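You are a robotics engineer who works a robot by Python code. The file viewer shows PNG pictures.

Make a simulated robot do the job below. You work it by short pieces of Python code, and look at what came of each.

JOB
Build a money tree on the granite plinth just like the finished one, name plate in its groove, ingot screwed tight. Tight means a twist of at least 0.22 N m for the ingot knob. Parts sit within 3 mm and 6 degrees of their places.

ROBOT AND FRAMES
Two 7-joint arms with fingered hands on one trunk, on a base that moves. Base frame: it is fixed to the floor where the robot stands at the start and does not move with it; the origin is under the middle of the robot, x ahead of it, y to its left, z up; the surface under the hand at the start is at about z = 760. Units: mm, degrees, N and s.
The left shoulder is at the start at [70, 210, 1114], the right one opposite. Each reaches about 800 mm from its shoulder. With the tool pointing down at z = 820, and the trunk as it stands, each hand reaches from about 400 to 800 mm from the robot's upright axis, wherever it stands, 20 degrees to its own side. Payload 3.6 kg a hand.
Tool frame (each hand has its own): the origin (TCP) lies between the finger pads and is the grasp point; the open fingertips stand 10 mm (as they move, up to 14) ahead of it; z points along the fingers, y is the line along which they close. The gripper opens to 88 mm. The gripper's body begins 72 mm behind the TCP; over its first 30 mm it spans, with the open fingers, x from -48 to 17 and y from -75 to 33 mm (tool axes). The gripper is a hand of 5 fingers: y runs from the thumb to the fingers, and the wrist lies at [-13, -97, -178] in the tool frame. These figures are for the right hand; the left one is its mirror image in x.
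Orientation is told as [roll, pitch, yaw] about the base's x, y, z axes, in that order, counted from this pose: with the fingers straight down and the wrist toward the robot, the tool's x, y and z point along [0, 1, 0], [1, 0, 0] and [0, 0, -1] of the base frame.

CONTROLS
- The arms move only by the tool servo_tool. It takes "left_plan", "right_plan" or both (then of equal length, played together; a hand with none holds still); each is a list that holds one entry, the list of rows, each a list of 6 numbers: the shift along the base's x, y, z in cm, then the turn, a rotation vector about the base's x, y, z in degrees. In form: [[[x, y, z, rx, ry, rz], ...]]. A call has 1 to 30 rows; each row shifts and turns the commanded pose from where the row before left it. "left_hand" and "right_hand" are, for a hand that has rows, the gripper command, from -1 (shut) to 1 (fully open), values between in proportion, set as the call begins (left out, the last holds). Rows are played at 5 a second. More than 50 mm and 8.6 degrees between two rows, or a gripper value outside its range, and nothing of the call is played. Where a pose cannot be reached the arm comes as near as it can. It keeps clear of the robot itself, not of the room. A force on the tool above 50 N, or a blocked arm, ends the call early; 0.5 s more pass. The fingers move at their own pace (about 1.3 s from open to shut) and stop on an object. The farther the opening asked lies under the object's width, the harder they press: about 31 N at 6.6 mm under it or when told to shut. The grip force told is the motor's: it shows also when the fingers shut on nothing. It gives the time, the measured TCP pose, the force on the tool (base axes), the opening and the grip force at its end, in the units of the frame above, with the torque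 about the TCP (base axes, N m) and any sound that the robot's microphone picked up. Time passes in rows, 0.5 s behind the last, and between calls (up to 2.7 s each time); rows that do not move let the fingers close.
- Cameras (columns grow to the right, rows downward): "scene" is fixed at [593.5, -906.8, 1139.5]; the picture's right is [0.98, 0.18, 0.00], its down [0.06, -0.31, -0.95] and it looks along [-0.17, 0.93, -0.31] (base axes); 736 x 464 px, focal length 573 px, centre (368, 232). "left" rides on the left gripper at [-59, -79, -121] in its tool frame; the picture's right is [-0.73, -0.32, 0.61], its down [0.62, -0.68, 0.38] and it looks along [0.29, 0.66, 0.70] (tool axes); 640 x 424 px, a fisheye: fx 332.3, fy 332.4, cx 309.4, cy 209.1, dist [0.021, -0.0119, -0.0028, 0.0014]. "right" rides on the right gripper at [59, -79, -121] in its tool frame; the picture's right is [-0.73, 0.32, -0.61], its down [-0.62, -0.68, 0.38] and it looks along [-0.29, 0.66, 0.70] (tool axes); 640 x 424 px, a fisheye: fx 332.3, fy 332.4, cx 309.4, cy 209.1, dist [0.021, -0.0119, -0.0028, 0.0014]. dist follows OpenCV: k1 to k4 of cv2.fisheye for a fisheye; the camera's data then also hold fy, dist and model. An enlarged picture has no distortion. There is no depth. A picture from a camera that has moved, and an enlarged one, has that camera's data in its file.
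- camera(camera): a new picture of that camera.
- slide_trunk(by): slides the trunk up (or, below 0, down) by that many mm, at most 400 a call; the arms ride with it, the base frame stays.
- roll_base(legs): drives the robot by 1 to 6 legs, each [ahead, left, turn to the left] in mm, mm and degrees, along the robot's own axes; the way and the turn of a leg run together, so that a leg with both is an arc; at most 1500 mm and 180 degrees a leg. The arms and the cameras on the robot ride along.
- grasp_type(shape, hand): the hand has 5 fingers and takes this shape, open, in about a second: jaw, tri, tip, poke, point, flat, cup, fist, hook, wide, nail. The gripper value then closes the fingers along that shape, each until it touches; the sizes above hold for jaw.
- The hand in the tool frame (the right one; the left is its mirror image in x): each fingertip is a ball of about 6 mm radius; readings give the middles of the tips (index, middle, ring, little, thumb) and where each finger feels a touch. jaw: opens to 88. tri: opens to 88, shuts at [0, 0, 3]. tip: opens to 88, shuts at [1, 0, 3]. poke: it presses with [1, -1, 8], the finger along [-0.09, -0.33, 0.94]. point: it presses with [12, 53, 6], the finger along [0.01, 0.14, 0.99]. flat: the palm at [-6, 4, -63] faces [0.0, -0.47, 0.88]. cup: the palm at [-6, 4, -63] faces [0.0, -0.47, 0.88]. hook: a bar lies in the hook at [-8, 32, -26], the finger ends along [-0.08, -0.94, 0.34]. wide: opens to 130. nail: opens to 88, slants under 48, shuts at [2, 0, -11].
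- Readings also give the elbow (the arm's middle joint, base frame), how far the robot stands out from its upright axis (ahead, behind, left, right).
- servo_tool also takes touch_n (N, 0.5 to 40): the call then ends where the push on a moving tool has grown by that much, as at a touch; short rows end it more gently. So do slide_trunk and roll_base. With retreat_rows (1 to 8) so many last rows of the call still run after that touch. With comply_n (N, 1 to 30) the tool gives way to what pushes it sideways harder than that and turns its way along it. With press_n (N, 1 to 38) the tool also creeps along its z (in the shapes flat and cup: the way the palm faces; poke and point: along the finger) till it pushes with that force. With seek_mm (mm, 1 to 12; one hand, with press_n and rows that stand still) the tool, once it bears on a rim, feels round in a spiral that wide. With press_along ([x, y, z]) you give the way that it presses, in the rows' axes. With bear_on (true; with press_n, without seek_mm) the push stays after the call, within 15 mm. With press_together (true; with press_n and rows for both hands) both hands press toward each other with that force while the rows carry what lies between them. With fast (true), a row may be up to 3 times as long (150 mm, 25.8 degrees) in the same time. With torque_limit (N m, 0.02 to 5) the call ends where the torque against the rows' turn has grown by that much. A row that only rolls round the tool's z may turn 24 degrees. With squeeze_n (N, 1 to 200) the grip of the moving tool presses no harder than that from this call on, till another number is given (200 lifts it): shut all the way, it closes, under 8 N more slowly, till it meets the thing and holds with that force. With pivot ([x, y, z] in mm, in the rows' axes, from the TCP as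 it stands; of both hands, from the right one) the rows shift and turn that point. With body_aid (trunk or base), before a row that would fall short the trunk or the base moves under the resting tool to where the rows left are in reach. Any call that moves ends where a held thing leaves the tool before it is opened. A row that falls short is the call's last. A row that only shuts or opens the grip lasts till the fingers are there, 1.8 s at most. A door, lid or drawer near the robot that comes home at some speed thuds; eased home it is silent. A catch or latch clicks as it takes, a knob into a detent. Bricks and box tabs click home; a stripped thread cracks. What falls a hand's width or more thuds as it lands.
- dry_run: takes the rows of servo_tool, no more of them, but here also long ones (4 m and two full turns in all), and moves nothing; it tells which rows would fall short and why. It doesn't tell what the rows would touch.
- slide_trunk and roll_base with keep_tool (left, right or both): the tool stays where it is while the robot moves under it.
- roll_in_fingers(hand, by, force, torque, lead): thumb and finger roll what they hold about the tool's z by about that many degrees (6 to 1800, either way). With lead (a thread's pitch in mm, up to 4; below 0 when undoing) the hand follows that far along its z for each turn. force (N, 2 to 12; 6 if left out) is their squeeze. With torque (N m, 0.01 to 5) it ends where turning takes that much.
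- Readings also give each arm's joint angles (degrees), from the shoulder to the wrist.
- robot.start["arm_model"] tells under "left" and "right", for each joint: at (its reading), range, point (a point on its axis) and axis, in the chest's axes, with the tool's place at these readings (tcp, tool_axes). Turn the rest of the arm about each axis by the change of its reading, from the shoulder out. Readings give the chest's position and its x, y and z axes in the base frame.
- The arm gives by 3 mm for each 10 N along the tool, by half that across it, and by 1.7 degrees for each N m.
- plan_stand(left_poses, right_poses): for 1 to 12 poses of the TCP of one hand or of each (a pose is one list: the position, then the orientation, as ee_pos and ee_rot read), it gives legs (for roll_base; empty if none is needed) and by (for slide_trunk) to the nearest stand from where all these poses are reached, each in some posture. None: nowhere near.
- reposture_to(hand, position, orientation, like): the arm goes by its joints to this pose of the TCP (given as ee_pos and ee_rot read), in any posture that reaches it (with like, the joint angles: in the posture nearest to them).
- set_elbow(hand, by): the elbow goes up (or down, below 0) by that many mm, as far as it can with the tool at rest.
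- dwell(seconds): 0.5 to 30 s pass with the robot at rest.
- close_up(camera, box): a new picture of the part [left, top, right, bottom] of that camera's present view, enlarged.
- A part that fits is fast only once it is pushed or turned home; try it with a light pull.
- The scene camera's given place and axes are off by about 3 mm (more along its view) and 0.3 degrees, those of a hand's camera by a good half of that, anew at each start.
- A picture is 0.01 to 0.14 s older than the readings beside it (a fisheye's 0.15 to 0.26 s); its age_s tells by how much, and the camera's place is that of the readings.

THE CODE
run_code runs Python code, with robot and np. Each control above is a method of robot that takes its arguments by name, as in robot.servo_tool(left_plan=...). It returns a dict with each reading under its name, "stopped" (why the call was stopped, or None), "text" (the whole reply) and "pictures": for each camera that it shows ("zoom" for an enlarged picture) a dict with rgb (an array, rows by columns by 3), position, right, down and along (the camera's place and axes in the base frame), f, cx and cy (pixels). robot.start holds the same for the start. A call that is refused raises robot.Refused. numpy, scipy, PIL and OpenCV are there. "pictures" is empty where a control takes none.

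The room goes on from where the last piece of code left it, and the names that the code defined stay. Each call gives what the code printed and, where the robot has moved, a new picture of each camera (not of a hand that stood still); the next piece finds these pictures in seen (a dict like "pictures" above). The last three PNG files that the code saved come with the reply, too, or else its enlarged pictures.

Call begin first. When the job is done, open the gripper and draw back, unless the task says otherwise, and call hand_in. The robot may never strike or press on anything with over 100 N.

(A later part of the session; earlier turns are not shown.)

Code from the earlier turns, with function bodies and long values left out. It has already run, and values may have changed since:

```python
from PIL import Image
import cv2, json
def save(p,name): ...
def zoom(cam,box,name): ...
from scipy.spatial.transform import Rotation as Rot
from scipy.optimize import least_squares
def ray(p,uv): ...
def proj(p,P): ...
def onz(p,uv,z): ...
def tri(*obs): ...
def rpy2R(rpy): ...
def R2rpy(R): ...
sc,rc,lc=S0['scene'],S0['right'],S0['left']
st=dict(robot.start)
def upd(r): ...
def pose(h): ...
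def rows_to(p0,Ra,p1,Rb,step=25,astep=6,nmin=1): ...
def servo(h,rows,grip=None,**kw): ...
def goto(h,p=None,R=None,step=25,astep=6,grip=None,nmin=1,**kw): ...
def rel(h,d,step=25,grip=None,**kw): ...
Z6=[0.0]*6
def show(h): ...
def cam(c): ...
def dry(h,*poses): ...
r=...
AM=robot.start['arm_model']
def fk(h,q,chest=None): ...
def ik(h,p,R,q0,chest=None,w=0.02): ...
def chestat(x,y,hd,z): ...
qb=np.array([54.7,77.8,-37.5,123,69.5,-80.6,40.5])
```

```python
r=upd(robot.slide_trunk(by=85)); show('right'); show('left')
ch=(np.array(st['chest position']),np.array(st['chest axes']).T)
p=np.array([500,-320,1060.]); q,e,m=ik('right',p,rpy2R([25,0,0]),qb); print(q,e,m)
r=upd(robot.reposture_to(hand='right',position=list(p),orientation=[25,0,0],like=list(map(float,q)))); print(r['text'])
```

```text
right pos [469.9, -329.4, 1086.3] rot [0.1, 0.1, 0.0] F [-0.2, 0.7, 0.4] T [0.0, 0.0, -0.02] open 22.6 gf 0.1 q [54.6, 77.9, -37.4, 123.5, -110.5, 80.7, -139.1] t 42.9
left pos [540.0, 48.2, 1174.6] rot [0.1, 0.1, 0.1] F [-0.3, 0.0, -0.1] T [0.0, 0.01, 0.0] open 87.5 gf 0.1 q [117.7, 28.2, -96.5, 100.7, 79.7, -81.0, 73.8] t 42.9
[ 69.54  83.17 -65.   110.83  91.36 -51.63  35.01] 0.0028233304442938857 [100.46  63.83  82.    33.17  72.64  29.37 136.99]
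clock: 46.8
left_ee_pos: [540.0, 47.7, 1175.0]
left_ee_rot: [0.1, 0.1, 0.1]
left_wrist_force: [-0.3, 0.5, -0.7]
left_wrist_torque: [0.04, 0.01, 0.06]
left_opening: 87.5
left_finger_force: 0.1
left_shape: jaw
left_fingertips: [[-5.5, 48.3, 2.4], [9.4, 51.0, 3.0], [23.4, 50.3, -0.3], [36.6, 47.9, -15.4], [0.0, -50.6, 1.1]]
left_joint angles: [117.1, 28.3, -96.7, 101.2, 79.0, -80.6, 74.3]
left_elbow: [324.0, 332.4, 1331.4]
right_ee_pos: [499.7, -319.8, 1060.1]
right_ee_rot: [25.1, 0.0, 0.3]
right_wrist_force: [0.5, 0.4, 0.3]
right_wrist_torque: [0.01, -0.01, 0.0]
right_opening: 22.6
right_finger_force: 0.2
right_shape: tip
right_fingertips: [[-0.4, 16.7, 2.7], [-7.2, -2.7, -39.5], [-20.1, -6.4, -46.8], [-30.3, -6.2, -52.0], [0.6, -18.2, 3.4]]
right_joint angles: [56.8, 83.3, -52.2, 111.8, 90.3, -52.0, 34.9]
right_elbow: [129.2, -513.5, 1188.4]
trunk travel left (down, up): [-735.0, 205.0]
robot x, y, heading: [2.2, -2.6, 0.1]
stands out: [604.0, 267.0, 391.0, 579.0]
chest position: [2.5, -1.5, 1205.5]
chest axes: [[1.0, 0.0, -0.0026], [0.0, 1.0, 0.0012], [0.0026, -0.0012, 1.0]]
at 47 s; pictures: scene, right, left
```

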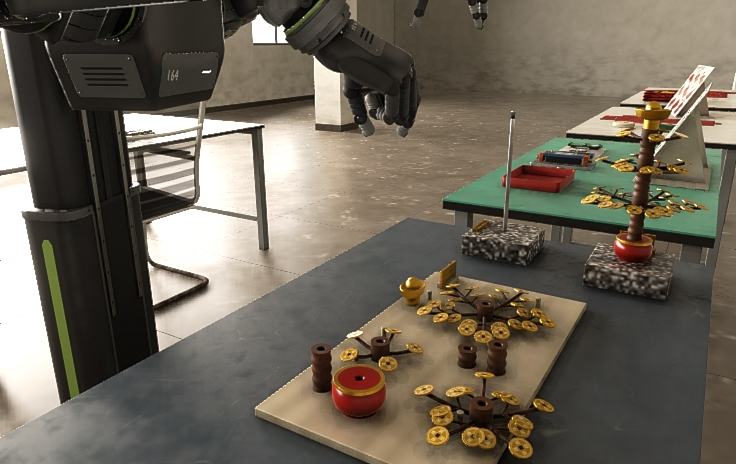

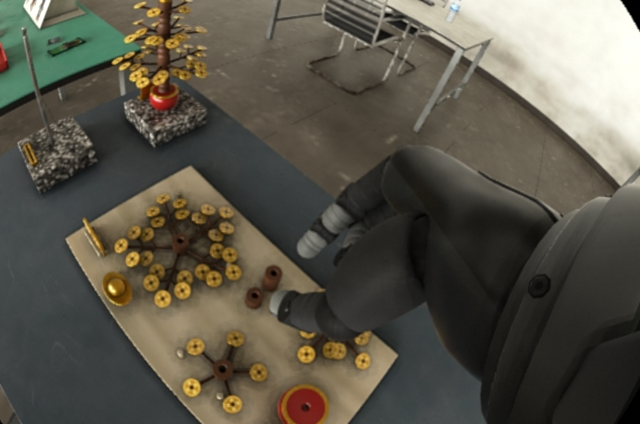

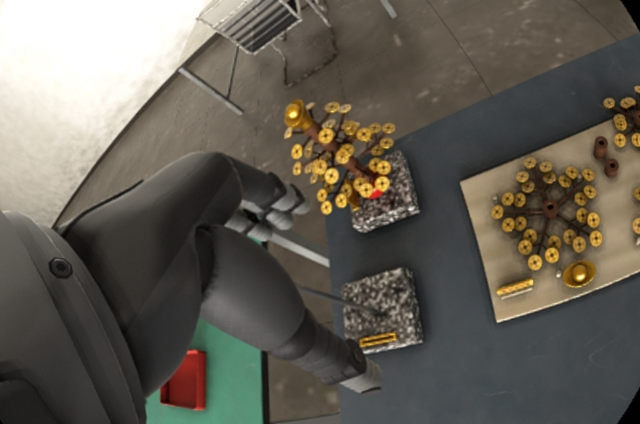

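```python
for ch in [(80,50,10,1200),(80,50,0,1200),(80,50,10,1150)]:
  print('chest',ch)
  for yaw in [-40,-20,0,20,40,60]:
    out=[]
    for p in [[490,-390,790],[440,-365,810],[615,-400,790],[620,-156,790],[658,160,1080],[658,160,815]]:
        q,e,m=ik('right',np.array(p),rpy2R([25,0,yaw]),np.array([56.8, 83.3, -52.2, 111.8, 90.3, -52.0, 34.9]),chestat(*ch)); out.append('e%.0f m%.0f(j%d)'%(e,m.min(),m.argmin()+1))
    print('  ',yaw,out)
```

```text
chest (80, 50, 10, 1200)
   -40 ['e0 m6(j7)', 'e0 m15(j7)', 'e0 m57(j4)', 'e0 m18(j6)', 'e0 m12(j6)', 'e0 m7(j6)']
   -20 ['e0 m45(j4)', 'e0 m32(j4)', 'e0 m48(j5)', 'e0 m39(j6)', 'e0 m15(j6)', 'e0 m16(j6)']
   0 ['e0 m53(j2)', 'e0 m41(j4)', 'e0 m38(j6)', 'e0 m46(j4)', 'e0 m24(j6)', 'e0 m30(j6)']
   20 ['e15 m0(j5)', 'e0 m3(j3)', 'e0 m18(j6)', 'e0 m50(j6)', 'e0 m30(j6)', 'e0 m41(j6)']
   40 ['e0 m16(j5)', 'e0 m0(j5)', 'e12 m1(j6)', 'e0 m31(j6)', 'e0 m30(j6)', 'e0 m41(j6)']
   60 ['e0 m5(j6)', 'e0 m17(j6)', 'e32 m0(j6)', 'e0 m19(j6)', 'e0 m21(j6)', 'e0 m29(j6)']
chest (80, 50, 0, 1200)
   -40 ['e0 m38(j4)', 'e0 m23(j7)', 'e0 m53(j6)', 'e0 m18(j6)', 'e0 m13(j6)', 'e0 m7(j6)']
   -20 ['e0 m47(j4)', 'e0 m26(j7)', 'e0 m59(j6)', 'e0 m37(j6)', 'e0 m19(j6)', 'e0 m20(j6)']
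   0 ['e0 m32(j5)', 'e0 m2(j5)', 'e0 m37(j6)', 'e0 m50(j6)', 'e0 m27(j6)', 'e0 m30(j2)']
   20 ['e0 m27(j6)', 'e0 m19(j5)', 'e0 m15(j6)', 'e0 m44(j6)', 'e0 m31(j6)', 'e0 m30(j2)']
   40 ['e0 m15(j6)', 'e0 m24(j6)', 'e22 m5(j6)', 'e0 m29(j6)', 'e0 m29(j6)', 'e0 m25(j2)']
   60 ['e0 m3(j6)', 'e0 m12(j6)', 'e43 m0(j6)', 'e0 m15(j6)', 'e0 m16(j6)', 'e10 m9(j4)']
chest (80, 50, 10, 1150)
   -40 ['e0 m28(j4)', 'e0 m17(j4)', 'e0 m49(j4)', 'e0 m15(j6)', 'e0 m13(j6)', 'e0 m8(j6)']
   -20 ['e0 m37(j4)', 'e0 m25(j4)', 'e0 m57(j5)', 'e0 m32(j4)', 'e0 m17(j6)', 'e0 m15(j6)']
   0 ['e0 m12(j3)', 'e0 m21(j3)', 'e0 m38(j5)', 'e0 m39(j4)', 'e0 m24(j6)', 'e0 m27(j6)']
   20 ['e0 m6(j5)', 'e0 m21(j3)', 'e0 m21(j6)', 'e0 m47(j6)', 'e0 m29(j6)', 'e0 m38(j6)']
   40 ['e0 m5(j5)', 'e0 m16(j5)', 'e1 m0(j6)', 'e0 m31(j6)', 'e0 m26(j6)', 'e0 m39(j6)']
   60 ['e0 m6(j6)', 'e0 m16(j5)', 'e24 m0(j6)', 'e0 m19(j6)', 'e0 m18(j6)', 'e0 m29(j6)']
at 47 s; pictures: none, as the robot has not moved
```

```python
r=upd(robot.roll_base(legs=[[90,30,5]],touch_n=10)); print(r['text'])
```

```text
clock: 49.5
left_ee_pos: [621.9, 127.2, 1173.7]
left_ee_rot: [0.0, 0.1, 4.8]
left_wrist_force: [0.5, -0.1, 0.8]
left_wrist_torque: [-0.01, -0.02, 0.0]
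left_opening: 87.5
left_finger_force: 0.1
left_shape: jaw
left_fingertips: [[-5.5, 48.3, 2.4], [9.4, 51.0, 3.0], [23.4, 50.3, -0.3], [36.6, 47.9, -15.4], [0.0, -50.6, 1.1]]
left_joint angles: [117.1, 28.3, -96.7, 101.2, 79.0, -80.6, 74.4]
left_elbow: [380.4, 391.4, 1335.0]
right_ee_pos: [614.3, -243.3, 1060.6]
right_ee_rot: [25.1, 0.0, 5.2]
right_wrist_force: [-0.5, 0.3, -0.9]
right_wrist_torque: [0.01, 0.03, 0.01]
right_opening: 22.6
right_finger_force: 0.1
right_shape: tip
right_fingertips: [[-0.4, 16.7, 2.7], [-7.2, -2.7, -39.5], [-20.1, -6.4, -46.8], [-30.3, -6.2, -52.0], [0.6, -18.2, 3.4]]
right_joint angles: [56.8, 83.4, -52.3, 111.8, 90.3, -51.9, 34.8]
right_elbow: [260.0, -467.9, 1188.4]
trunk travel left (down, up): [-742.0, 198.0]
robot x, y, heading: [84.6, 34.7, 4.7]
stands out: [603.0, 267.0, 391.0, 579.0]
chest position: [91.2, 33.2, 1205.7]
chest axes: [[0.9963, 0.086, -0.002], [-0.086, 0.9963, 0.0013], [0.0021, -0.0011, 1.0]]
at 50 s; pictures: scene, right, left
```

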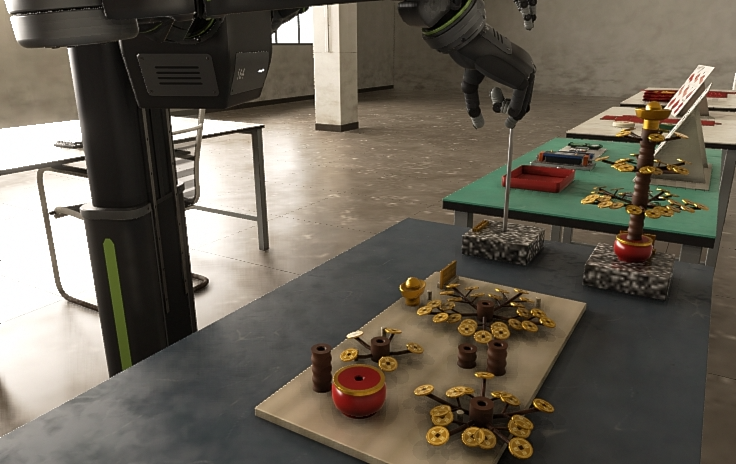

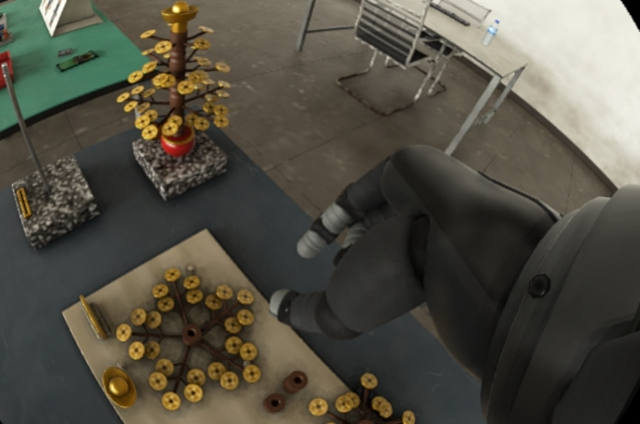

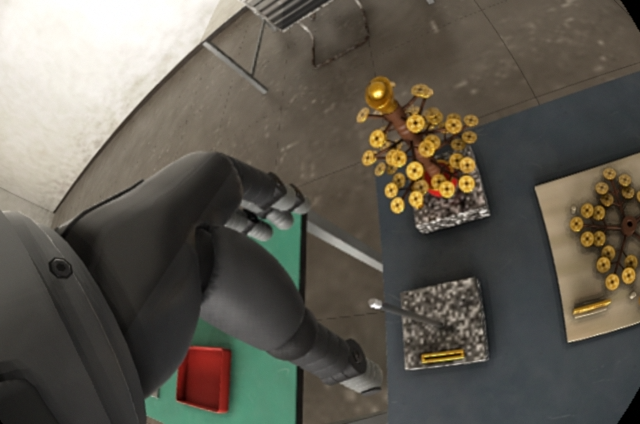

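```python
cmd={h:pose(h) for h in ['left','right']}
RES={'left':[],'right':[]}
def resync(h):
    cmd[h]=pose(h); RES[h]=[]
def servo(h,rows,grip=None,quiet=False,**kw):
    a={h+'_plan':[rows]}
    if grip is not None: a[h+'_hand']=float(grip)
    r=upd(robot.servo_tool(**a,**kw))
    p,R=cmd[h]
    for w in rows:
        p=p+np.array(w[:3])*10; R=Rot.from_rotvec(w[3:],degrees=True).as_matrix()@R
    cmd[h]=(p,R); pm,Rm=pose(h)
    if r['stopped'] and not quiet: print('STOPPED:',r['stopped'])
    if r['stopped'] or any(k in kw for k in ['press_n','comply_n','pivot']) or np.linalg.norm(pm-p)>7:
        if not r['stopped'] and not quiet: print('resync, off by',pm-p)
        resync(h)
    elif np.abs(np.array(rows)).sum()>0: RES[h].append(np.r_[pm-p,Rot.from_matrix(Rm@R.T).as_rotvec(degrees=True)])
    return r
def recenter(h):
    m=np.mean(RES[h],0); p,R=cmd[h]; cmd[h]=(p+m[:3],Rot.from_rotvec(m[3:],degrees=True).as_matrix()@R); RES[h]=[x-m for x in RES[h]]; return m
def goto(h,p=None,R=None,step=25,astep=6,grip=None,nmin=1,**kw):
    p0,Ra=cmd[h]
    rows=rows_to(p0,Ra,p0 if p is None else p,Ra if R is None else R,step,astep,nmin)
    for i in range(0,len(rows),30):
        r=servo(h,rows[i:i+30],grip,**kw)
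        if r['stopped']: break
    return r
def zoomat(c,P,half=53,full=None):
    f=full if full is not None else cam(c)
    u,v=proj(f,P); W,H=(736,464) if c=='scene' else (640,424)
    hw,hh=(half*736/464,half) if c=='scene' else (half,half)
    if not(0<u<W and 0<v<H): return None
    u=np.clip(u,hw,W-hw); v=np.clip(v,hh,H-hh)
    z=robot.close_up(camera=c,box=[float(u-hw),float(v-hh),float(u+hw),float(v+hh)])['pictures']['zoom']
    if c!='scene': z['cmd']=cmd[c]; z['meas']=pose(c)
    z['cam']=c
    return z
PT={'pot':[487,-394,805],'long':[438.6,-364.4,818],'small':[492,-290.5,793],'big':[618.7,-156,792],'midt':[613.7,-401,794],'short':[598,-287,792],'mid':[631.6,-295,806],'ingot':[511,-123,800],'plate':[548,-25,790]}
PT={k:np.array(v,float) for k,v in PT.items()}
VIEWS=[]
def view(h,p,rpy,names,half=55):
    goto(h,np.array(p,float),rpy2R(rpy)); upd(robot.dwell(seconds=0.6))
    f=cam(h); f['cmd']=cmd[h]; f['meas']=pose(h); f['cam']=h
    V={'full':f}
    for n in names:
        z=zoomat(h,PT[n],half,f)
        if z is not None: V[n]=z
    VIEWS.append(V); print(len(VIEWS)-1,p,rpy,RES[h][-1] if RES[h] else None,st[h+'_joint angles'],list(V)[1:]); return V
def sheet(ims,name,cols=3,size=None):
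    ims=[np.asarray(i['rgb'] if isinstance(i,dict) else i).astype(np.uint8) for i in ims]
    if size: ims=[cv2.resize(i,(size,int(size*i.shape[0]/i.shape[1])),interpolation=cv2.INTER_AREA) for i in ims]
    H=max(i.shape[0] for i in ims); W=max(i.shape[1] for i in ims); rows=(len(ims)+cols-1)//cols
    S=np.zeros((rows*H,cols*W,3),np.uint8)
    for k,i in enumerate(ims): S[k//cols*H:k//cols*H+i.shape[0],k%cols*W:k%cols*W+i.shape[1]]=i
    Image.fromarray(S).save(name)
servo('right',[Z6],grip=1)
names=list(PT)
view('right',[580,-330,930],[25,0,0],names)
view('right',[470,-430,920],[25,0,-10],names)
view('right',[570,-450,920],[25,0,0],names)
view('right',[470,-330,920],[0,0,-20],names)
view('right',[580,-190,920],[25,0,10],names)
view('right',[500,-170,920],[10,0,-10],names)
sheet([V['full'] for V in VIEWS],'s.png',cols=2)
```

```text
0 [580, -330, 930] [25, 0, 0] [ 0.9  0.5 -1.8 -0.1 -0.1 -0. ] [39.7, 93.3, -63.1, 106.1, 101.9, -24.5, 15.6] ['small', 'big', 'midt', 'short', 'mid', 'ingot']
1 [470, -430, 920] [25, 0, -10] [-0.3   0.3  -2.   -0.03 -0.2   0.  ] [58.7, 113.0, -95.1, 109.2, 139.5, -17.3, -23.8] ['pot', 'long', 'small', 'big', 'midt', 'short', 'mid', 'ingot']
2 [570, -450, 920] [25, 0, 0] [-0.4  1.8 -0.4  0.1 -0.1  0.2] [62.0, 94.1, -87.7, 84.1, 139.0, -35.0, -28.0] ['pot', 'small', 'big', 'midt', 'short', 'mid']
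3 [470, -330, 920] [0, 0, -20] [ 0.8  -0.2  -0.8   0.12 -0.26  0.1 ] [53.4, 103.1, -83.6, 139.7, 30.0, -56.0, 87.2] ['pot', 'long', 'small', 'big', 'midt', 'short', 'mid']
4 [580, -190, 920] [25, 0, 10] [-1.3   1.2  -0.9   0.15 -0.28  0.1 ] [55.8, 80.3, -76.7, 116.9, 70.1, -30.5, 44.8] ['big', 'midt', 'short', 'mid', 'ingot', 'plate']
5 [500, -170, 920] [10, 0, -10] [-1.1   1.1  -1.2   0.18 -0.13 -0.1 ] [52.0, 78.1, -78.7, 143.2, 26.6, -69.4, 94.9] ['pot', 'small', 'big', 'midt', 'short', 'mid', 'ingot', 'plate']
at 75 s; pictures: scene, right, s.png
```

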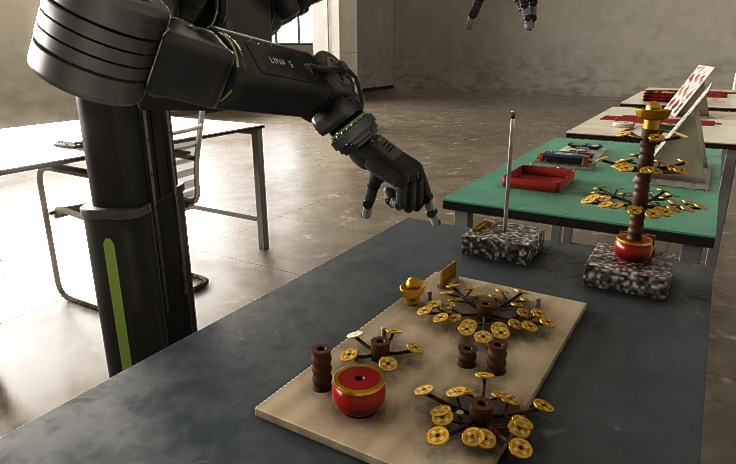

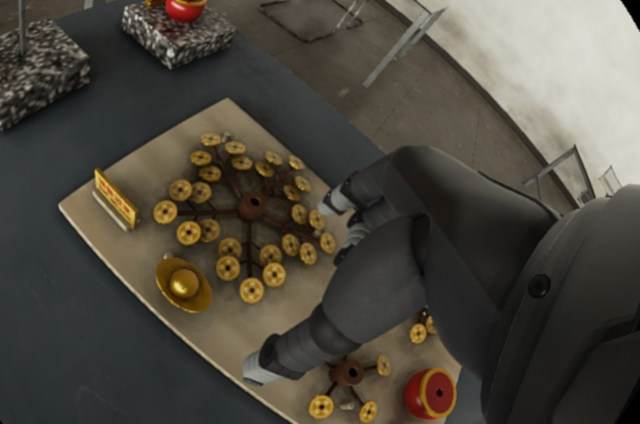

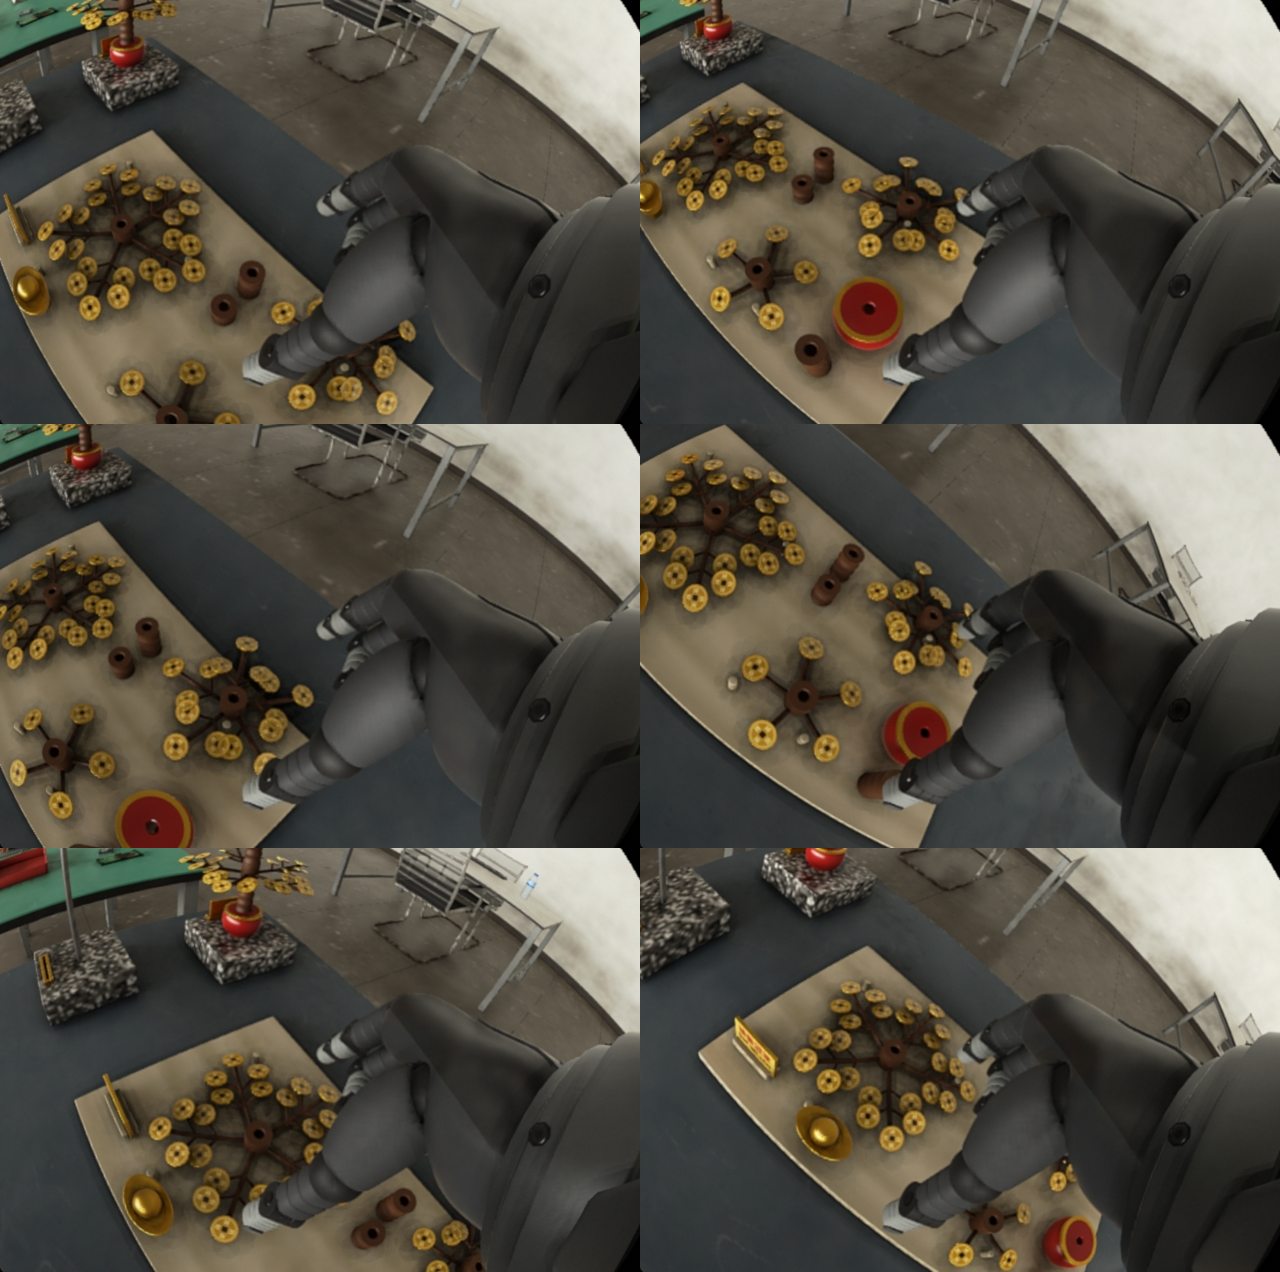

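```python
from scipy import ndimage as ndi
def rectify(z,C,ex=(0,-1,0),ey=(-1,0,0),half=20,res=0.125):
    n=int(round(2*half/res)); s=(np.arange(n)-(n-1)/2)*res
    P=np.array(C,float)+s[None,:,None]*np.array(ex,float)+s[:,None,None]*np.array(ey,float)
    uv=proj(z,P).astype(np.float32)
    return cv2.remap(z['rgb'].astype(np.uint8),uv[...,0]-0.5,uv[...,1]-0.5,cv2.INTER_CUBIC),P
def fitcirc(z,C,radii,search=7,half=None,res=0.125):
    half=half or max(radii)+search+2
    im,P=rectify(z,C,half=half,res=res); n=im.shape[0]
    g=cv2.GaussianBlur(np.sqrt(im.astype(np.float32)),(0,0),1.5)
    gx=cv2.Sobel(g,cv2.CV_32F,1,0); gy=cv2.Sobel(g,cv2.CV_32F,0,1)
    a=np.linspace(0,2*np.pi,72,endpoint=False); ca,sa=np.cos(a),np.sin(a)
    def score(cx,cy):
        s=0
        for r in radii:
            X=(cx[...,None]+r/res*ca).astype(np.float32).reshape(-1,72); Y=(cy[...,None]+r/res*sa).astype(np.float32).reshape(-1,72)
            G=cv2.remap(gx,X,Y,cv2.INTER_LINEAR)*ca[None,:,None]+cv2.remap(gy,X,Y,cv2.INTER_LINEAR)*sa[None,:,None]
            s=s+np.sqrt(np.minimum(np.linalg.norm(G,axis=-1),6)).mean(-1)
        return s.reshape(cx.shape)
    c=(n-1)/2; t=np.arange(-search/res,search/res+1,1.0); X,Y=np.meshgrid(c+t,c+t); S=score(X,Y); i=np.unravel_index(S.argmax(),S.shape); cx,cy=X[i],Y[i]
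    t=np.arange(-1,1.01,0.2); X,Y=np.meshgrid(cx+t,cy+t); S=score(X,Y); i=np.unravel_index(S.argmax(),S.shape); cx,cy=X[i],Y[i]
    Q=np.array(C,float)+(cx-c)*res*np.array([0,-1,0])+(cy-c)*res*np.array([-1,0,0])
    o=im.copy()
    for r in radii:
        for aa in a[::3]: cv2.circle(o,(int(round(cx+r/res*np.cos(aa))),int(round(cy+r/res*np.sin(aa)))),1,(0,255,0),-1)
    return Q,S.max(),o
ims=[]
for n in ['pot','long','small','big','midt','short','mid']:
    for i,V in enumerate(VIEWS):
        if n in V:
            im,_=rectify(V[n],PT[n],half=20,res=0.2); im=np.clip(255*(im/255.)**0.7,0,255).astype(np.uint8); cv2.putText(im,f'{n}{i}',(3,14),0,0.5,(255,255,255)); ims.append(im)
sheet(ims,'s.png',cols=7)
```

```text
at 75 s; pictures: s.png
```

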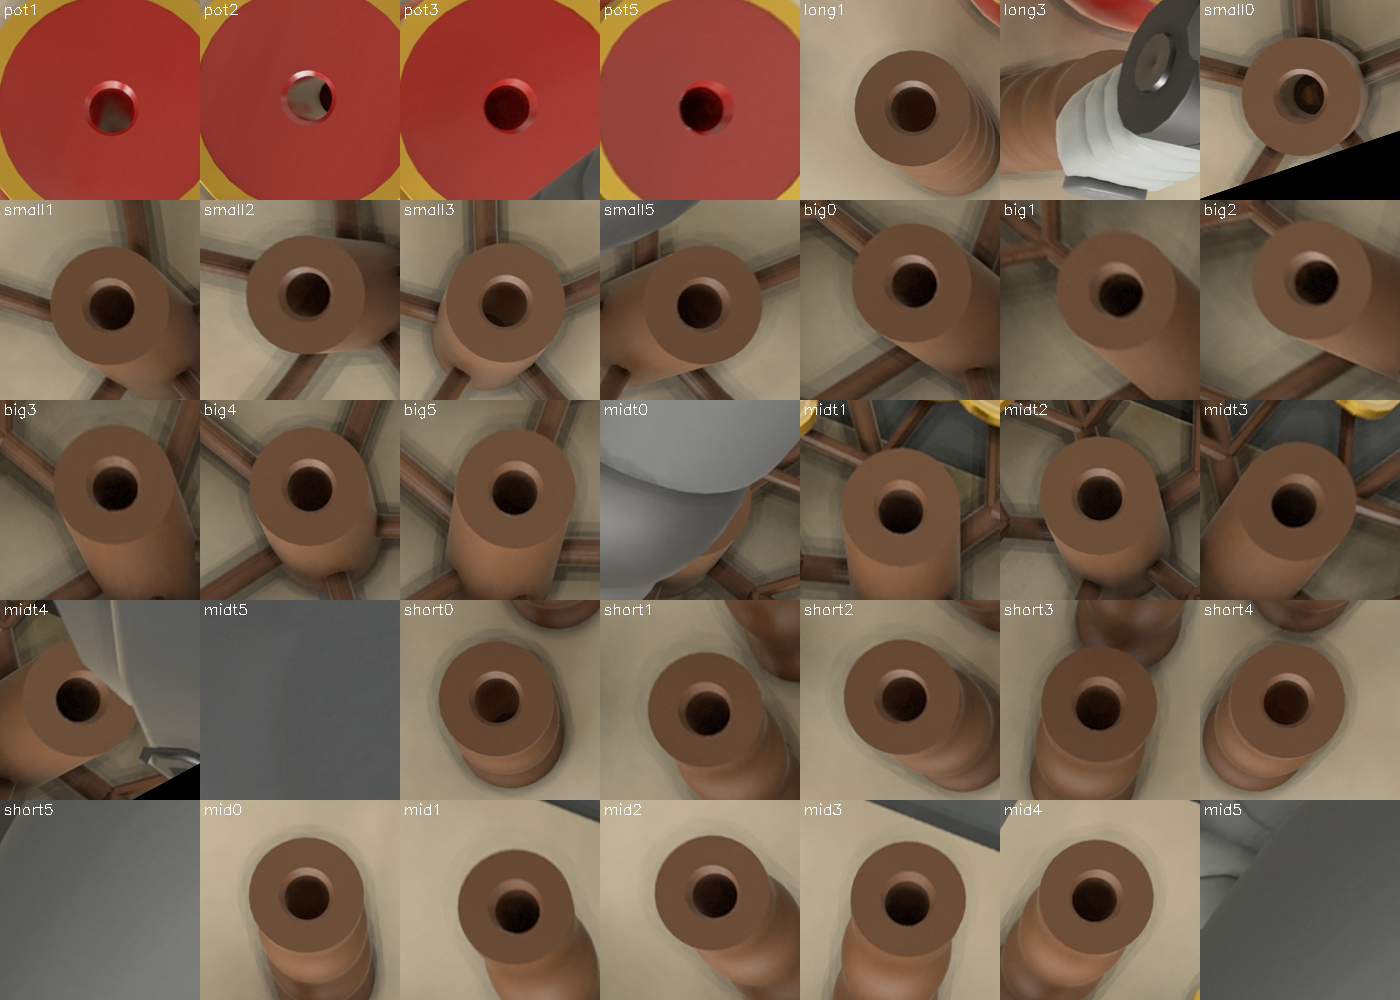

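```python
BAD={('long',3),('midt',0),('midt',5),('short',5),('mid',5),('midt',4)}
RAD={'pot':[21.9,5.7],'long':[11.5],'small':[11.85],'big':[11.85],'midt':[11.85],'short':[11.5],'mid':[11.5]}
OBS=[]; ims=[]
for n in RAD:
    for i,V in enumerate(VIEWS):
        if n in V and (n,i) not in BAD:
            best=max([fitcirc(V[n],PT[n],[r*s for r in RAD[n]],search=5)+(s,) for s in [0.98,0.99,1,1.01,1.02]],key=lambda t:t[1])
            Q,sco,o,s=best; OBS.append((n,i,V[n],proj(V[n],Q))); ims.append(cv2.resize(o,(200,200),interpolation=cv2.INTER_AREA)); print(n,i,Q,round(float(sco),2),s)
sheet(ims,'s.png',cols=7)
# nominal mount from the pictures
for V in VIEWS:
    f=V['full']; p,R=f['meas']; print(R.T@(f['position']-p), R.T@f['right'],R.T@f['along'])
```

```text
pot 1 [ 485.32 -396.38  805.  ] 3.33 1.02
pot 2 [ 487.43 -395.55  805.  ] 3.15 1.02
pot 3 [ 485.88 -395.98  805.  ] 3.0 1.02
pot 5 [ 485.55 -395.4   805.  ] 3.39 1.02
long 1 [ 437.  -366.8  818. ] 2.21 1.01
small 0 [ 492.68 -290.73  793.  ] 1.98 1
small 1 [ 490.77 -292.45  793.  ] 1.95 1
small 2 [ 493.05 -291.62  793.  ] 2.02 1
small 3 [ 491.43 -291.6   793.  ] 1.94 1
small 5 [ 491.05 -291.07  793.  ] 1.85 1
big 0 [ 622.12 -158.32  792.  ] 1.77 1.01
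big 1 [ 620.6  -159.28  792.  ] 1.58 1.01
big 2 [ 622.75 -158.32  792.  ] 1.64 1.01
big 3 [ 621.78 -158.75  792.  ] 1.69 1.01
big 4 [ 621.38 -157.82  792.  ] 1.78 1
big 5 [ 620.95 -159.12  792.  ] 1.78 1.01
midt 1 [ 612.2 -401.2  794. ] 1.71 1
midt 2 [ 614.55 -400.8   794.  ] 1.7 1
midt 3 [ 613.45 -400.43  794.  ] 1.79 1
short 0 [ 598.25 -286.23  792.  ] 1.99 1
short 1 [ 596.02 -288.1   792.  ] 2.0 1
short 2 [ 598.58 -287.23  792.  ] 2.07 1.01
short 3 [ 597.15 -286.85  792.  ] 1.92 1.01
short 4 [ 597.88 -284.55  792.  ] 1.95 1
mid 0 [ 632.5 -296.3  806. ] 2.3 0.99
mid 1 [ 630.33 -298.12  806.  ] 2.12 1.01
mid 2 [ 633.12 -297.38  806.  ] 2.13 1.01
mid 3 [ 631.85 -296.7   806.  ] 2.27 1.01
mid 4 [ 632.12 -294.23  806.  ] 2.34 0.99
[  59.05  -80.1  -120.88] [-0.73  0.32 -0.61] [-0.29  0.66  0.69]
[  58.49  -79.39 -120.78] [-0.72  0.33 -0.61] [-0.29  0.66  0.7 ]
[  58.49  -79.03 -120.12] [-0.73  0.32 -0.61] [-0.29  0.66  0.7 ]
[  60.03  -79.86 -120.63] [-0.73  0.32 -0.61] [-0.29  0.66  0.7 ]
[  58.2   -78.84 -120.62] [-0.72  0.32 -0.61] [-0.29  0.66  0.69]
[  59.14  -79.15 -121.18] [-0.73  0.32 -0.61] [-0.29  0.65  0.7 ]
at 75 s; pictures: s.png
```

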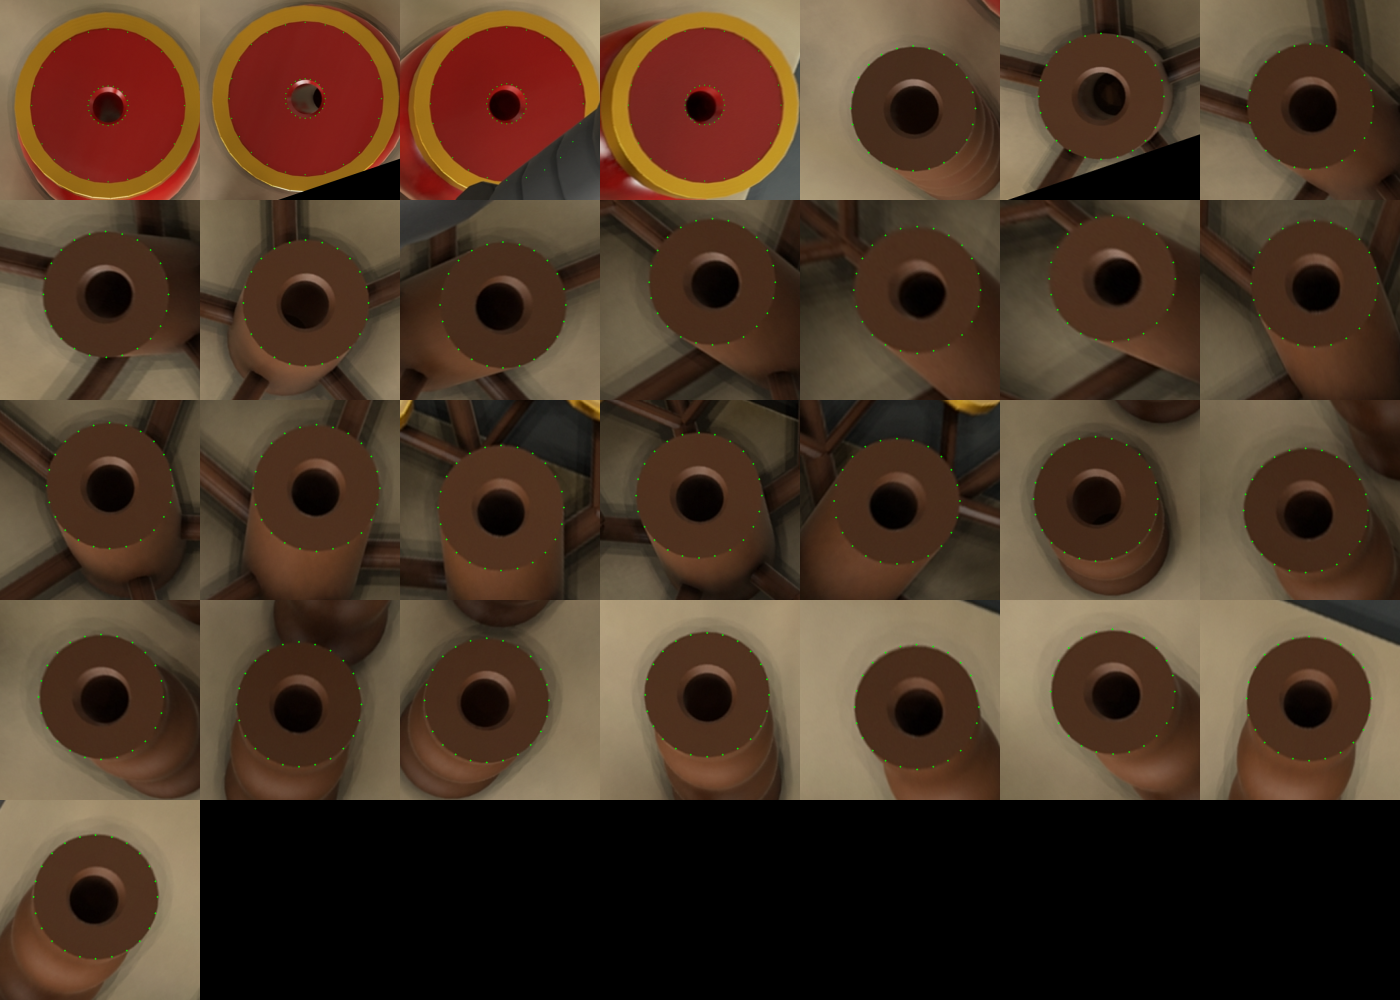

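```python
def orth(M):
    U,_,Vt=np.linalg.svd(M); return U@Vt
def mountR(fs):
    return orth(np.mean([f['meas'][1].T@np.array([f['right'],f['down'],f['along']]).T for f in fs],0))
MN={'right':(np.array([59,-79.2,-120.8]),mountR([V['full'] for V in VIEWS]))}
Mx=np.diag([-1,1,1.]); Rr=MN['right'][1]
MN['left']=(Mx@MN['right'][0],np.array([-Mx@Rr[:,0],Mx@Rr[:,1],Mx@Rr[:,2]]).T); print(MN)
SCP=np.array(sc['position']); SCR=orth(np.array([sc['right'],sc['down'],sc['along']]).T)
CAL={'right':np.zeros(6),'left':np.zeros(6),'scene':np.zeros(6)}
def fix(z,cal=None,dv=np.zeros(6)):
    c=z.get('cam','scene'); k=(cal or CAL)[c]; o=dict(z)
    if c=='scene': P=SCP+k[:3]; R=Rot.from_rotvec(k[3:],degrees=True).as_matrix()@SCR
    else:
        p,Rt=z['cmd']; p=p+dv[:3]; Rt=Rot.from_rotvec(dv[3:],degrees=True).as_matrix()@Rt
        P=p+Rt@(MN[c][0]+k[:3]); R=Rt@Rot.from_rotvec(k[3:],degrees=True).as_matrix()@MN[c][1]
    o.update(position=P,right=R[:,0],down=R[:,1],along=R[:,2]); return o
# scene observations
goto('right',[520,-200,1060],rpy2R([25,0,0])); fs=cam('scene'); ims=[]
for n in RAD:
    z=zoomat('scene',PT[n],39,fs)
    best=max([fitcirc(z,PT[n],[r*s for r in (RAD[n] if n!='pot' else [22.4])],search=9)+(s,) for s in [0.98,1,1.02]],key=lambda t:t[1])
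    Q,sco,o,s=best; OBS.append((n,-1,z,proj(z,Q))); ims.append(cv2.resize(o,(200,200),interpolation=cv2.INTER_AREA)); print(n,Q,round(float(sco),2),s)
sheet(ims,'s.png',cols=7)
def BA(sp=0.4,sr=0.08):
    nm=sorted({o[0] for o in OBS}); vs=sorted({o[1] for o in OBS if o[1]>=0}); cs=['right','left','scene']
    x0=np.r_[np.concatenate([PT[n] for n in nm]),np.concatenate([CAL[c] for c in cs]),np.zeros(6*len(vs))]
    def un(x):
        P={n:x[3*i:3*i+3] for i,n in enumerate(nm)}; k=3*len(nm)
        cal={c:x[k+6*i:k+6*i+6] for i,c in enumerate(cs)}; k+=18
        dv={v:x[k+6*i:k+6*i+6] for i,v in enumerate(vs)}; dv[-1]=np.zeros(6); return P,cal,dv
    def res(x):
        P,cal,dv=un(x); out=[]
        for n,i,z,uv in OBS:
            zz=fix(z,cal,dv[i]); o,d=ray(zz,uv); D=P[n]-o; e=D-d*np.dot(D,d); out.append(e/(0.15+np.linalg.norm(D)*2e-4))
        for c in cs: out.append(cal[c]/(np.r_[[3]*3,[.3]*3] if c=='scene' else np.r_[[1.6]*3,[.2]*3]))
        for v in vs: out.append(dv[v]/np.r_[[sp]*3,[sr]*3])
        return np.concatenate(out)
    s=least_squares(res,x0,loss='soft_l1',f_scale=2.0); P,cal,dv=un(s.x)
    PT.update({n:p.copy() for n,p in P.items()}); CAL.update({c:v.copy() for c,v in cal.items()})
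    print('cost',s.cost,'nobs',len(OBS)); print(cal)
    for v in vs: print(v,dv[v])
    for n in nm: print(n,P[n])
    e=np.linalg.norm(s.fun[:3*len(OBS)].reshape(-1,3),axis=1); print('worst',[(OBS[i][0],OBS[i][1],round(e[i],1)) for i in np.argsort(-e)[:5]])
    return dv
DV=BA(); print(np.mean(RES['right'],0))
```

```text
{'right': (array([  59. ,  -79.2, -120.8]), array([[-0.73, -0.62, -0.29],
       [ 0.32, -0.68,  0.66],
       [-0.61,  0.38,  0.7 ]])), 'left': (array([ -59. ,  -79.2, -120.8]), array([[-0.73,  0.62,  0.29],
       [-0.32, -0.68,  0.66],
       [ 0.61,  0.38,  0.7 ]]))}
pot [ 488.02 -393.05  805.  ] 2.37 1
long [ 439.3  -363.42  818.  ] 2.0 1
small [ 493.5  -290.23  793.  ] 2.16 1
big [ 621.45 -156.12  792.  ] 1.78 1
midt [ 615.5  -398.45  794.  ] 2.04 1
short [ 599.   -286.27  792.  ] 2.24 1
mid [ 633.35 -295.93  806.  ] 1.98 1
cost 21.102926766183664 nobs 36
{'right': array([ 2.3 , -2.01, -1.59,  0.08, -0.07, -0.04]), 'left': array([ 0.,  0., -0., -0., -0., -0.]), 'scene': array([-1.87, -6.7 ,  1.45,  0.26,  0.27, -0.09])}
0 [-0.04 -0.47 -0.35 -0.09  0.02 -0.01]
1 [ 0.05 -0.1   0.04 -0.03 -0.02  0.1 ]
2 [-0.33  0.55 -0.14  0.    0.05  0.04]
3 [ 1.15  0.17  0.38  0.03 -0.07  0.05]
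4 [ 0.2  -0.21  0.35 -0.01 -0.03 -0.05]
5 [-0.7   0.18 -0.29  0.06  0.03 -0.11]
big [ 619.24 -157.77  795.21]
long [ 435.83 -365.01  820.69]
mid [ 631.4  -295.47  806.9 ]
midt [ 612.89 -399.88  795.06]
pot [ 484.62 -394.91  807.21]
short [ 596.52 -285.52  793.05]
small [ 490.06 -290.23  795.07]
worst [('big', 4, np.float64(0.9)), ('big', 0, np.float64(0.8)), ('mid', 1, np.float64(0.8)), ('mid', 4, np.float64(0.7)), ('small', 1, np.float64(0.7))]
[-0.26  0.71 -1.2   0.06 -0.18  0.06]
at 85 s; pictures: scene, right, s.png
```

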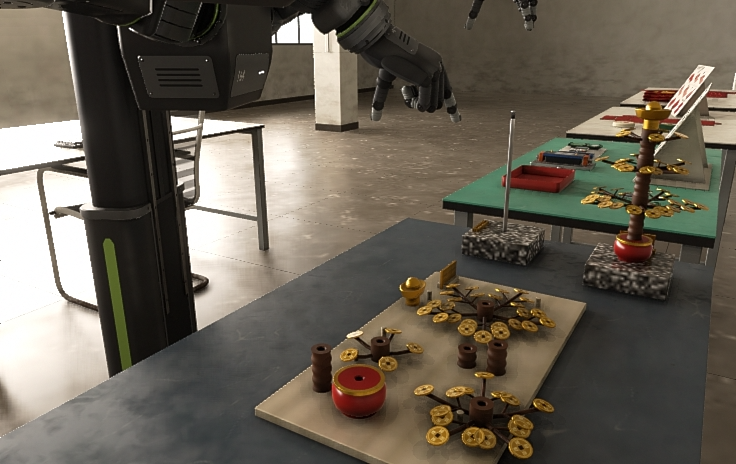

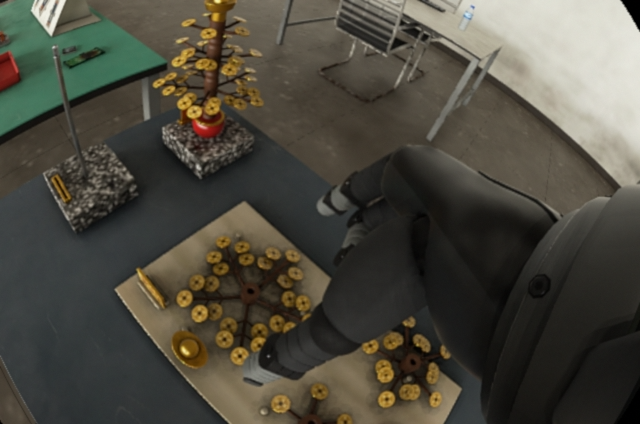

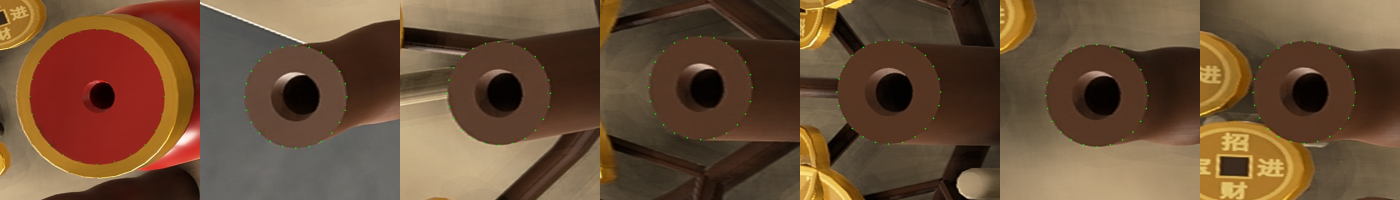

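```python
PT['rodtop']=np.array([657,160,1023.]); PT['rodbase']=np.array([658,160,797.]); PT['groove']=np.array([614,176,803.]); PT['fin_top']=np.array([858,48,1030.]); PT['fin_big']=np.array([858,48,905.]); PT['fin_mid']=np.array([858,48,965.])
# search for a left-hand pose whose camera looks level at the rod top
qL=np.array(st['left_joint angles']); cands=[]
for az in [125,140,155]:
  for dist in [300,340]:
    C=PT['rodtop']+dist*np.array([np.cos(np.radians(az)),np.sin(np.radians(az)),0.05])
    for pitch in [-30,-45]:
      for roll in [-15,0,15]:
        for yaw in range(-45,16,15):
            R=rpy2R([roll,pitch,yaw]); p=C-R@MN['left'][0]
            z=fix(dict(lc,cam='left',cmd=(p,R))); uv=proj(z,PT['rodtop']); uv2=proj(z,PT['rodbase'])
            if 370<uv[0]<520 and 60<uv[1]<250 and np.linalg.norm((p-PT['rodtop'])[:2])>175:
                q,e,m=ik('left',p,R,qL); cands.append((m.min(),az,dist,[roll,pitch,yaw],p,uv,uv2,q,e))
for c in sorted(cands,key=lambda c:-c[0])[:10]: print(c)
```

```text
(np.float64(52.31024100371563), 125, 300, [-15, -45, -30], array([ 627.09,  353.37, 1000.7 ]), array([462.39, 116.08]), array([546.75, 319.37]), array([ 58.41,  72.34, -78.15,  91.52,   9.2 ,  28.69,  75.33]), np.float64(0.009225162584311485))
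(np.float64(51.1587009494727), 125, 300, [0, -45, -45], array([ 626.65,  347.46, 1008.58]), array([432.89, 112.91]), array([555.42, 292.88]), array([ 54.77,  71.9 , -70.86,  92.45,  -2.85,  29.84,  75.77]), np.float64(0.007659823328132071))
(np.float64(47.194693791853325), 125, 340, [-15, -45, -30], array([ 604.15,  386.14, 1002.7 ]), array([462.39, 116.08]), array([541.08, 300.26]), array([ 52.5 ,  76.92, -72.59,  91.19,   7.79,  33.81,  76.55]), np.float64(0.006428982537273623))
(np.float64(46.04728696036953), 125, 340, [0, -45, -45], array([ 603.7 ,  380.23, 1010.58]), array([432.89, 112.91]), array([545.91, 275.62]), array([ 53.75,  77.02, -71.49,  92.25,   1.21,  34.95,  72.53]), np.float64(0.008258950710361751))
(np.float64(33.15856142094941), 125, 340, [-15, -45, -45], array([ 585.75,  351.12, 1002.7 ]), array([386.  , 159.06]), array([472.9 , 331.31]), array([ 50.24,  72.11, -66.82,  86.93,  -6.16,  47.84,  85.98]), np.float64(0.0009403873188337733))
(np.float64(30.677543488804247), 140, 340, [-15, -45, -30], array([ 538.71,  326.17, 1002.7 ]), array([386.  , 159.06]), array([473.  , 331.16]), array([ 29.58,  85.57, -55.94, 113.32,  24.69,  22.9 ,  56.64]), np.float64(0.0023176415335602694))
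(np.float64(27.676128361852292), 140, 300, [0, -45, -30], array([ 579.16,  333.22, 1008.58]), array([432.89, 112.91]), array([555.51, 292.7 ]), array([  4.67,  75.1 , -21.93, 116.32, -19.94,   3.58,  88.4 ]), np.float64(0.001256288834006562))
(np.float64(26.629190326526185), 140, 300, [15, -45, -45], array([ 579.9 ,  324.94, 1022.29]), array([415.32, 126.94]), array([569.49, 277.45]), array([ 35.4 ,  82.27, -56.14, 117.37,  55.06,   8.56,   8.34]), np.float64(0.0024098052241850764))
(np.float64(25.6719944587868), 140, 340, [0, -45, -30], array([ 548.52,  358.93, 1010.58]), array([432.89, 112.91]), array([545.99, 275.45]), array([ 17.57,  90.51, -45.01, 118.33,  62.65,  16.61,  12.86]), np.float64(0.0003301865290466058))
(np.float64(24.490347766134533), 140, 340, [15, -45, -45], array([ 549.26,  350.65, 1024.29]), array([415.32, 126.94]), array([556.71, 262.75]), array([ 19.05,  90.8 , -44.39, 119.51,  54.77,  16.55,  10.57]), np.float64(0.00038448450878604535))
at 85 s; pictures: none, as the robot has not moved
```

```python
upd(robot.grasp_type(shape='fist',hand='left'))
nn=['rodtop','rodbase','groove','fin_top','fin_big','fin_mid','big','plate','ingot']
view('left',[600,130,1130],[0,-10,10],nn)
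view('left',[650,260,1090],[-15,-20,-20],nn)
view('left',[560,330,1030],[-15,-35,-25],nn)
view('left',[538.7,326.2,1002.7],[-15,-45,-30],nn)
sheet([V['full'] for V in VIEWS[-4:]],'s.png',cols=2)
```

```text
6 [600, 130, 1130] [0, -10, 10] [ 1.5   0.5   0.4   0.33 -0.15 -0.15] [122.1, 28.5, -108.6, 116.4, 66.0, -77.5, 96.9] ['rodtop', 'rodbase', 'groove', 'fin_top', 'fin_big', 'fin_mid', 'plate']
7 [650, 260, 1090] [-15, -20, -20] [0.3  1.4  0.7  0.03 0.09 0.  ] [115.6, 60.2, -120.3, 106.2, 93.4, -20.9, 24.1] ['rodtop', 'rodbase', 'groove', 'fin_top', 'fin_big', 'fin_mid', 'big', 'plate']
8 [560, 330, 1030] [-15, -35, -25] [-0.1   2.1   0.2  -0.26  0.01 -0.17] [74.4, 86.7, -91.3, 116.4, 160.7, -11.4, -69.5] ['rodtop', 'rodbase', 'groove', 'fin_top', 'fin_big', 'fin_mid', 'big', 'plate']
9 [538.7, 326.2, 1002.7] [-15, -45, -30] [-0.1   0.8   0.1   0.16  0.14  0.17] [-11.8, 59.6, 4.7, 113.9, 127.8, -30.8, -58.5] ['rodtop', 'rodbase', 'groove', 'fin_top', 'fin_big', 'fin_mid', 'big', 'plate', 'ingot']
at 104 s; pictures: scene, left, s.png
```

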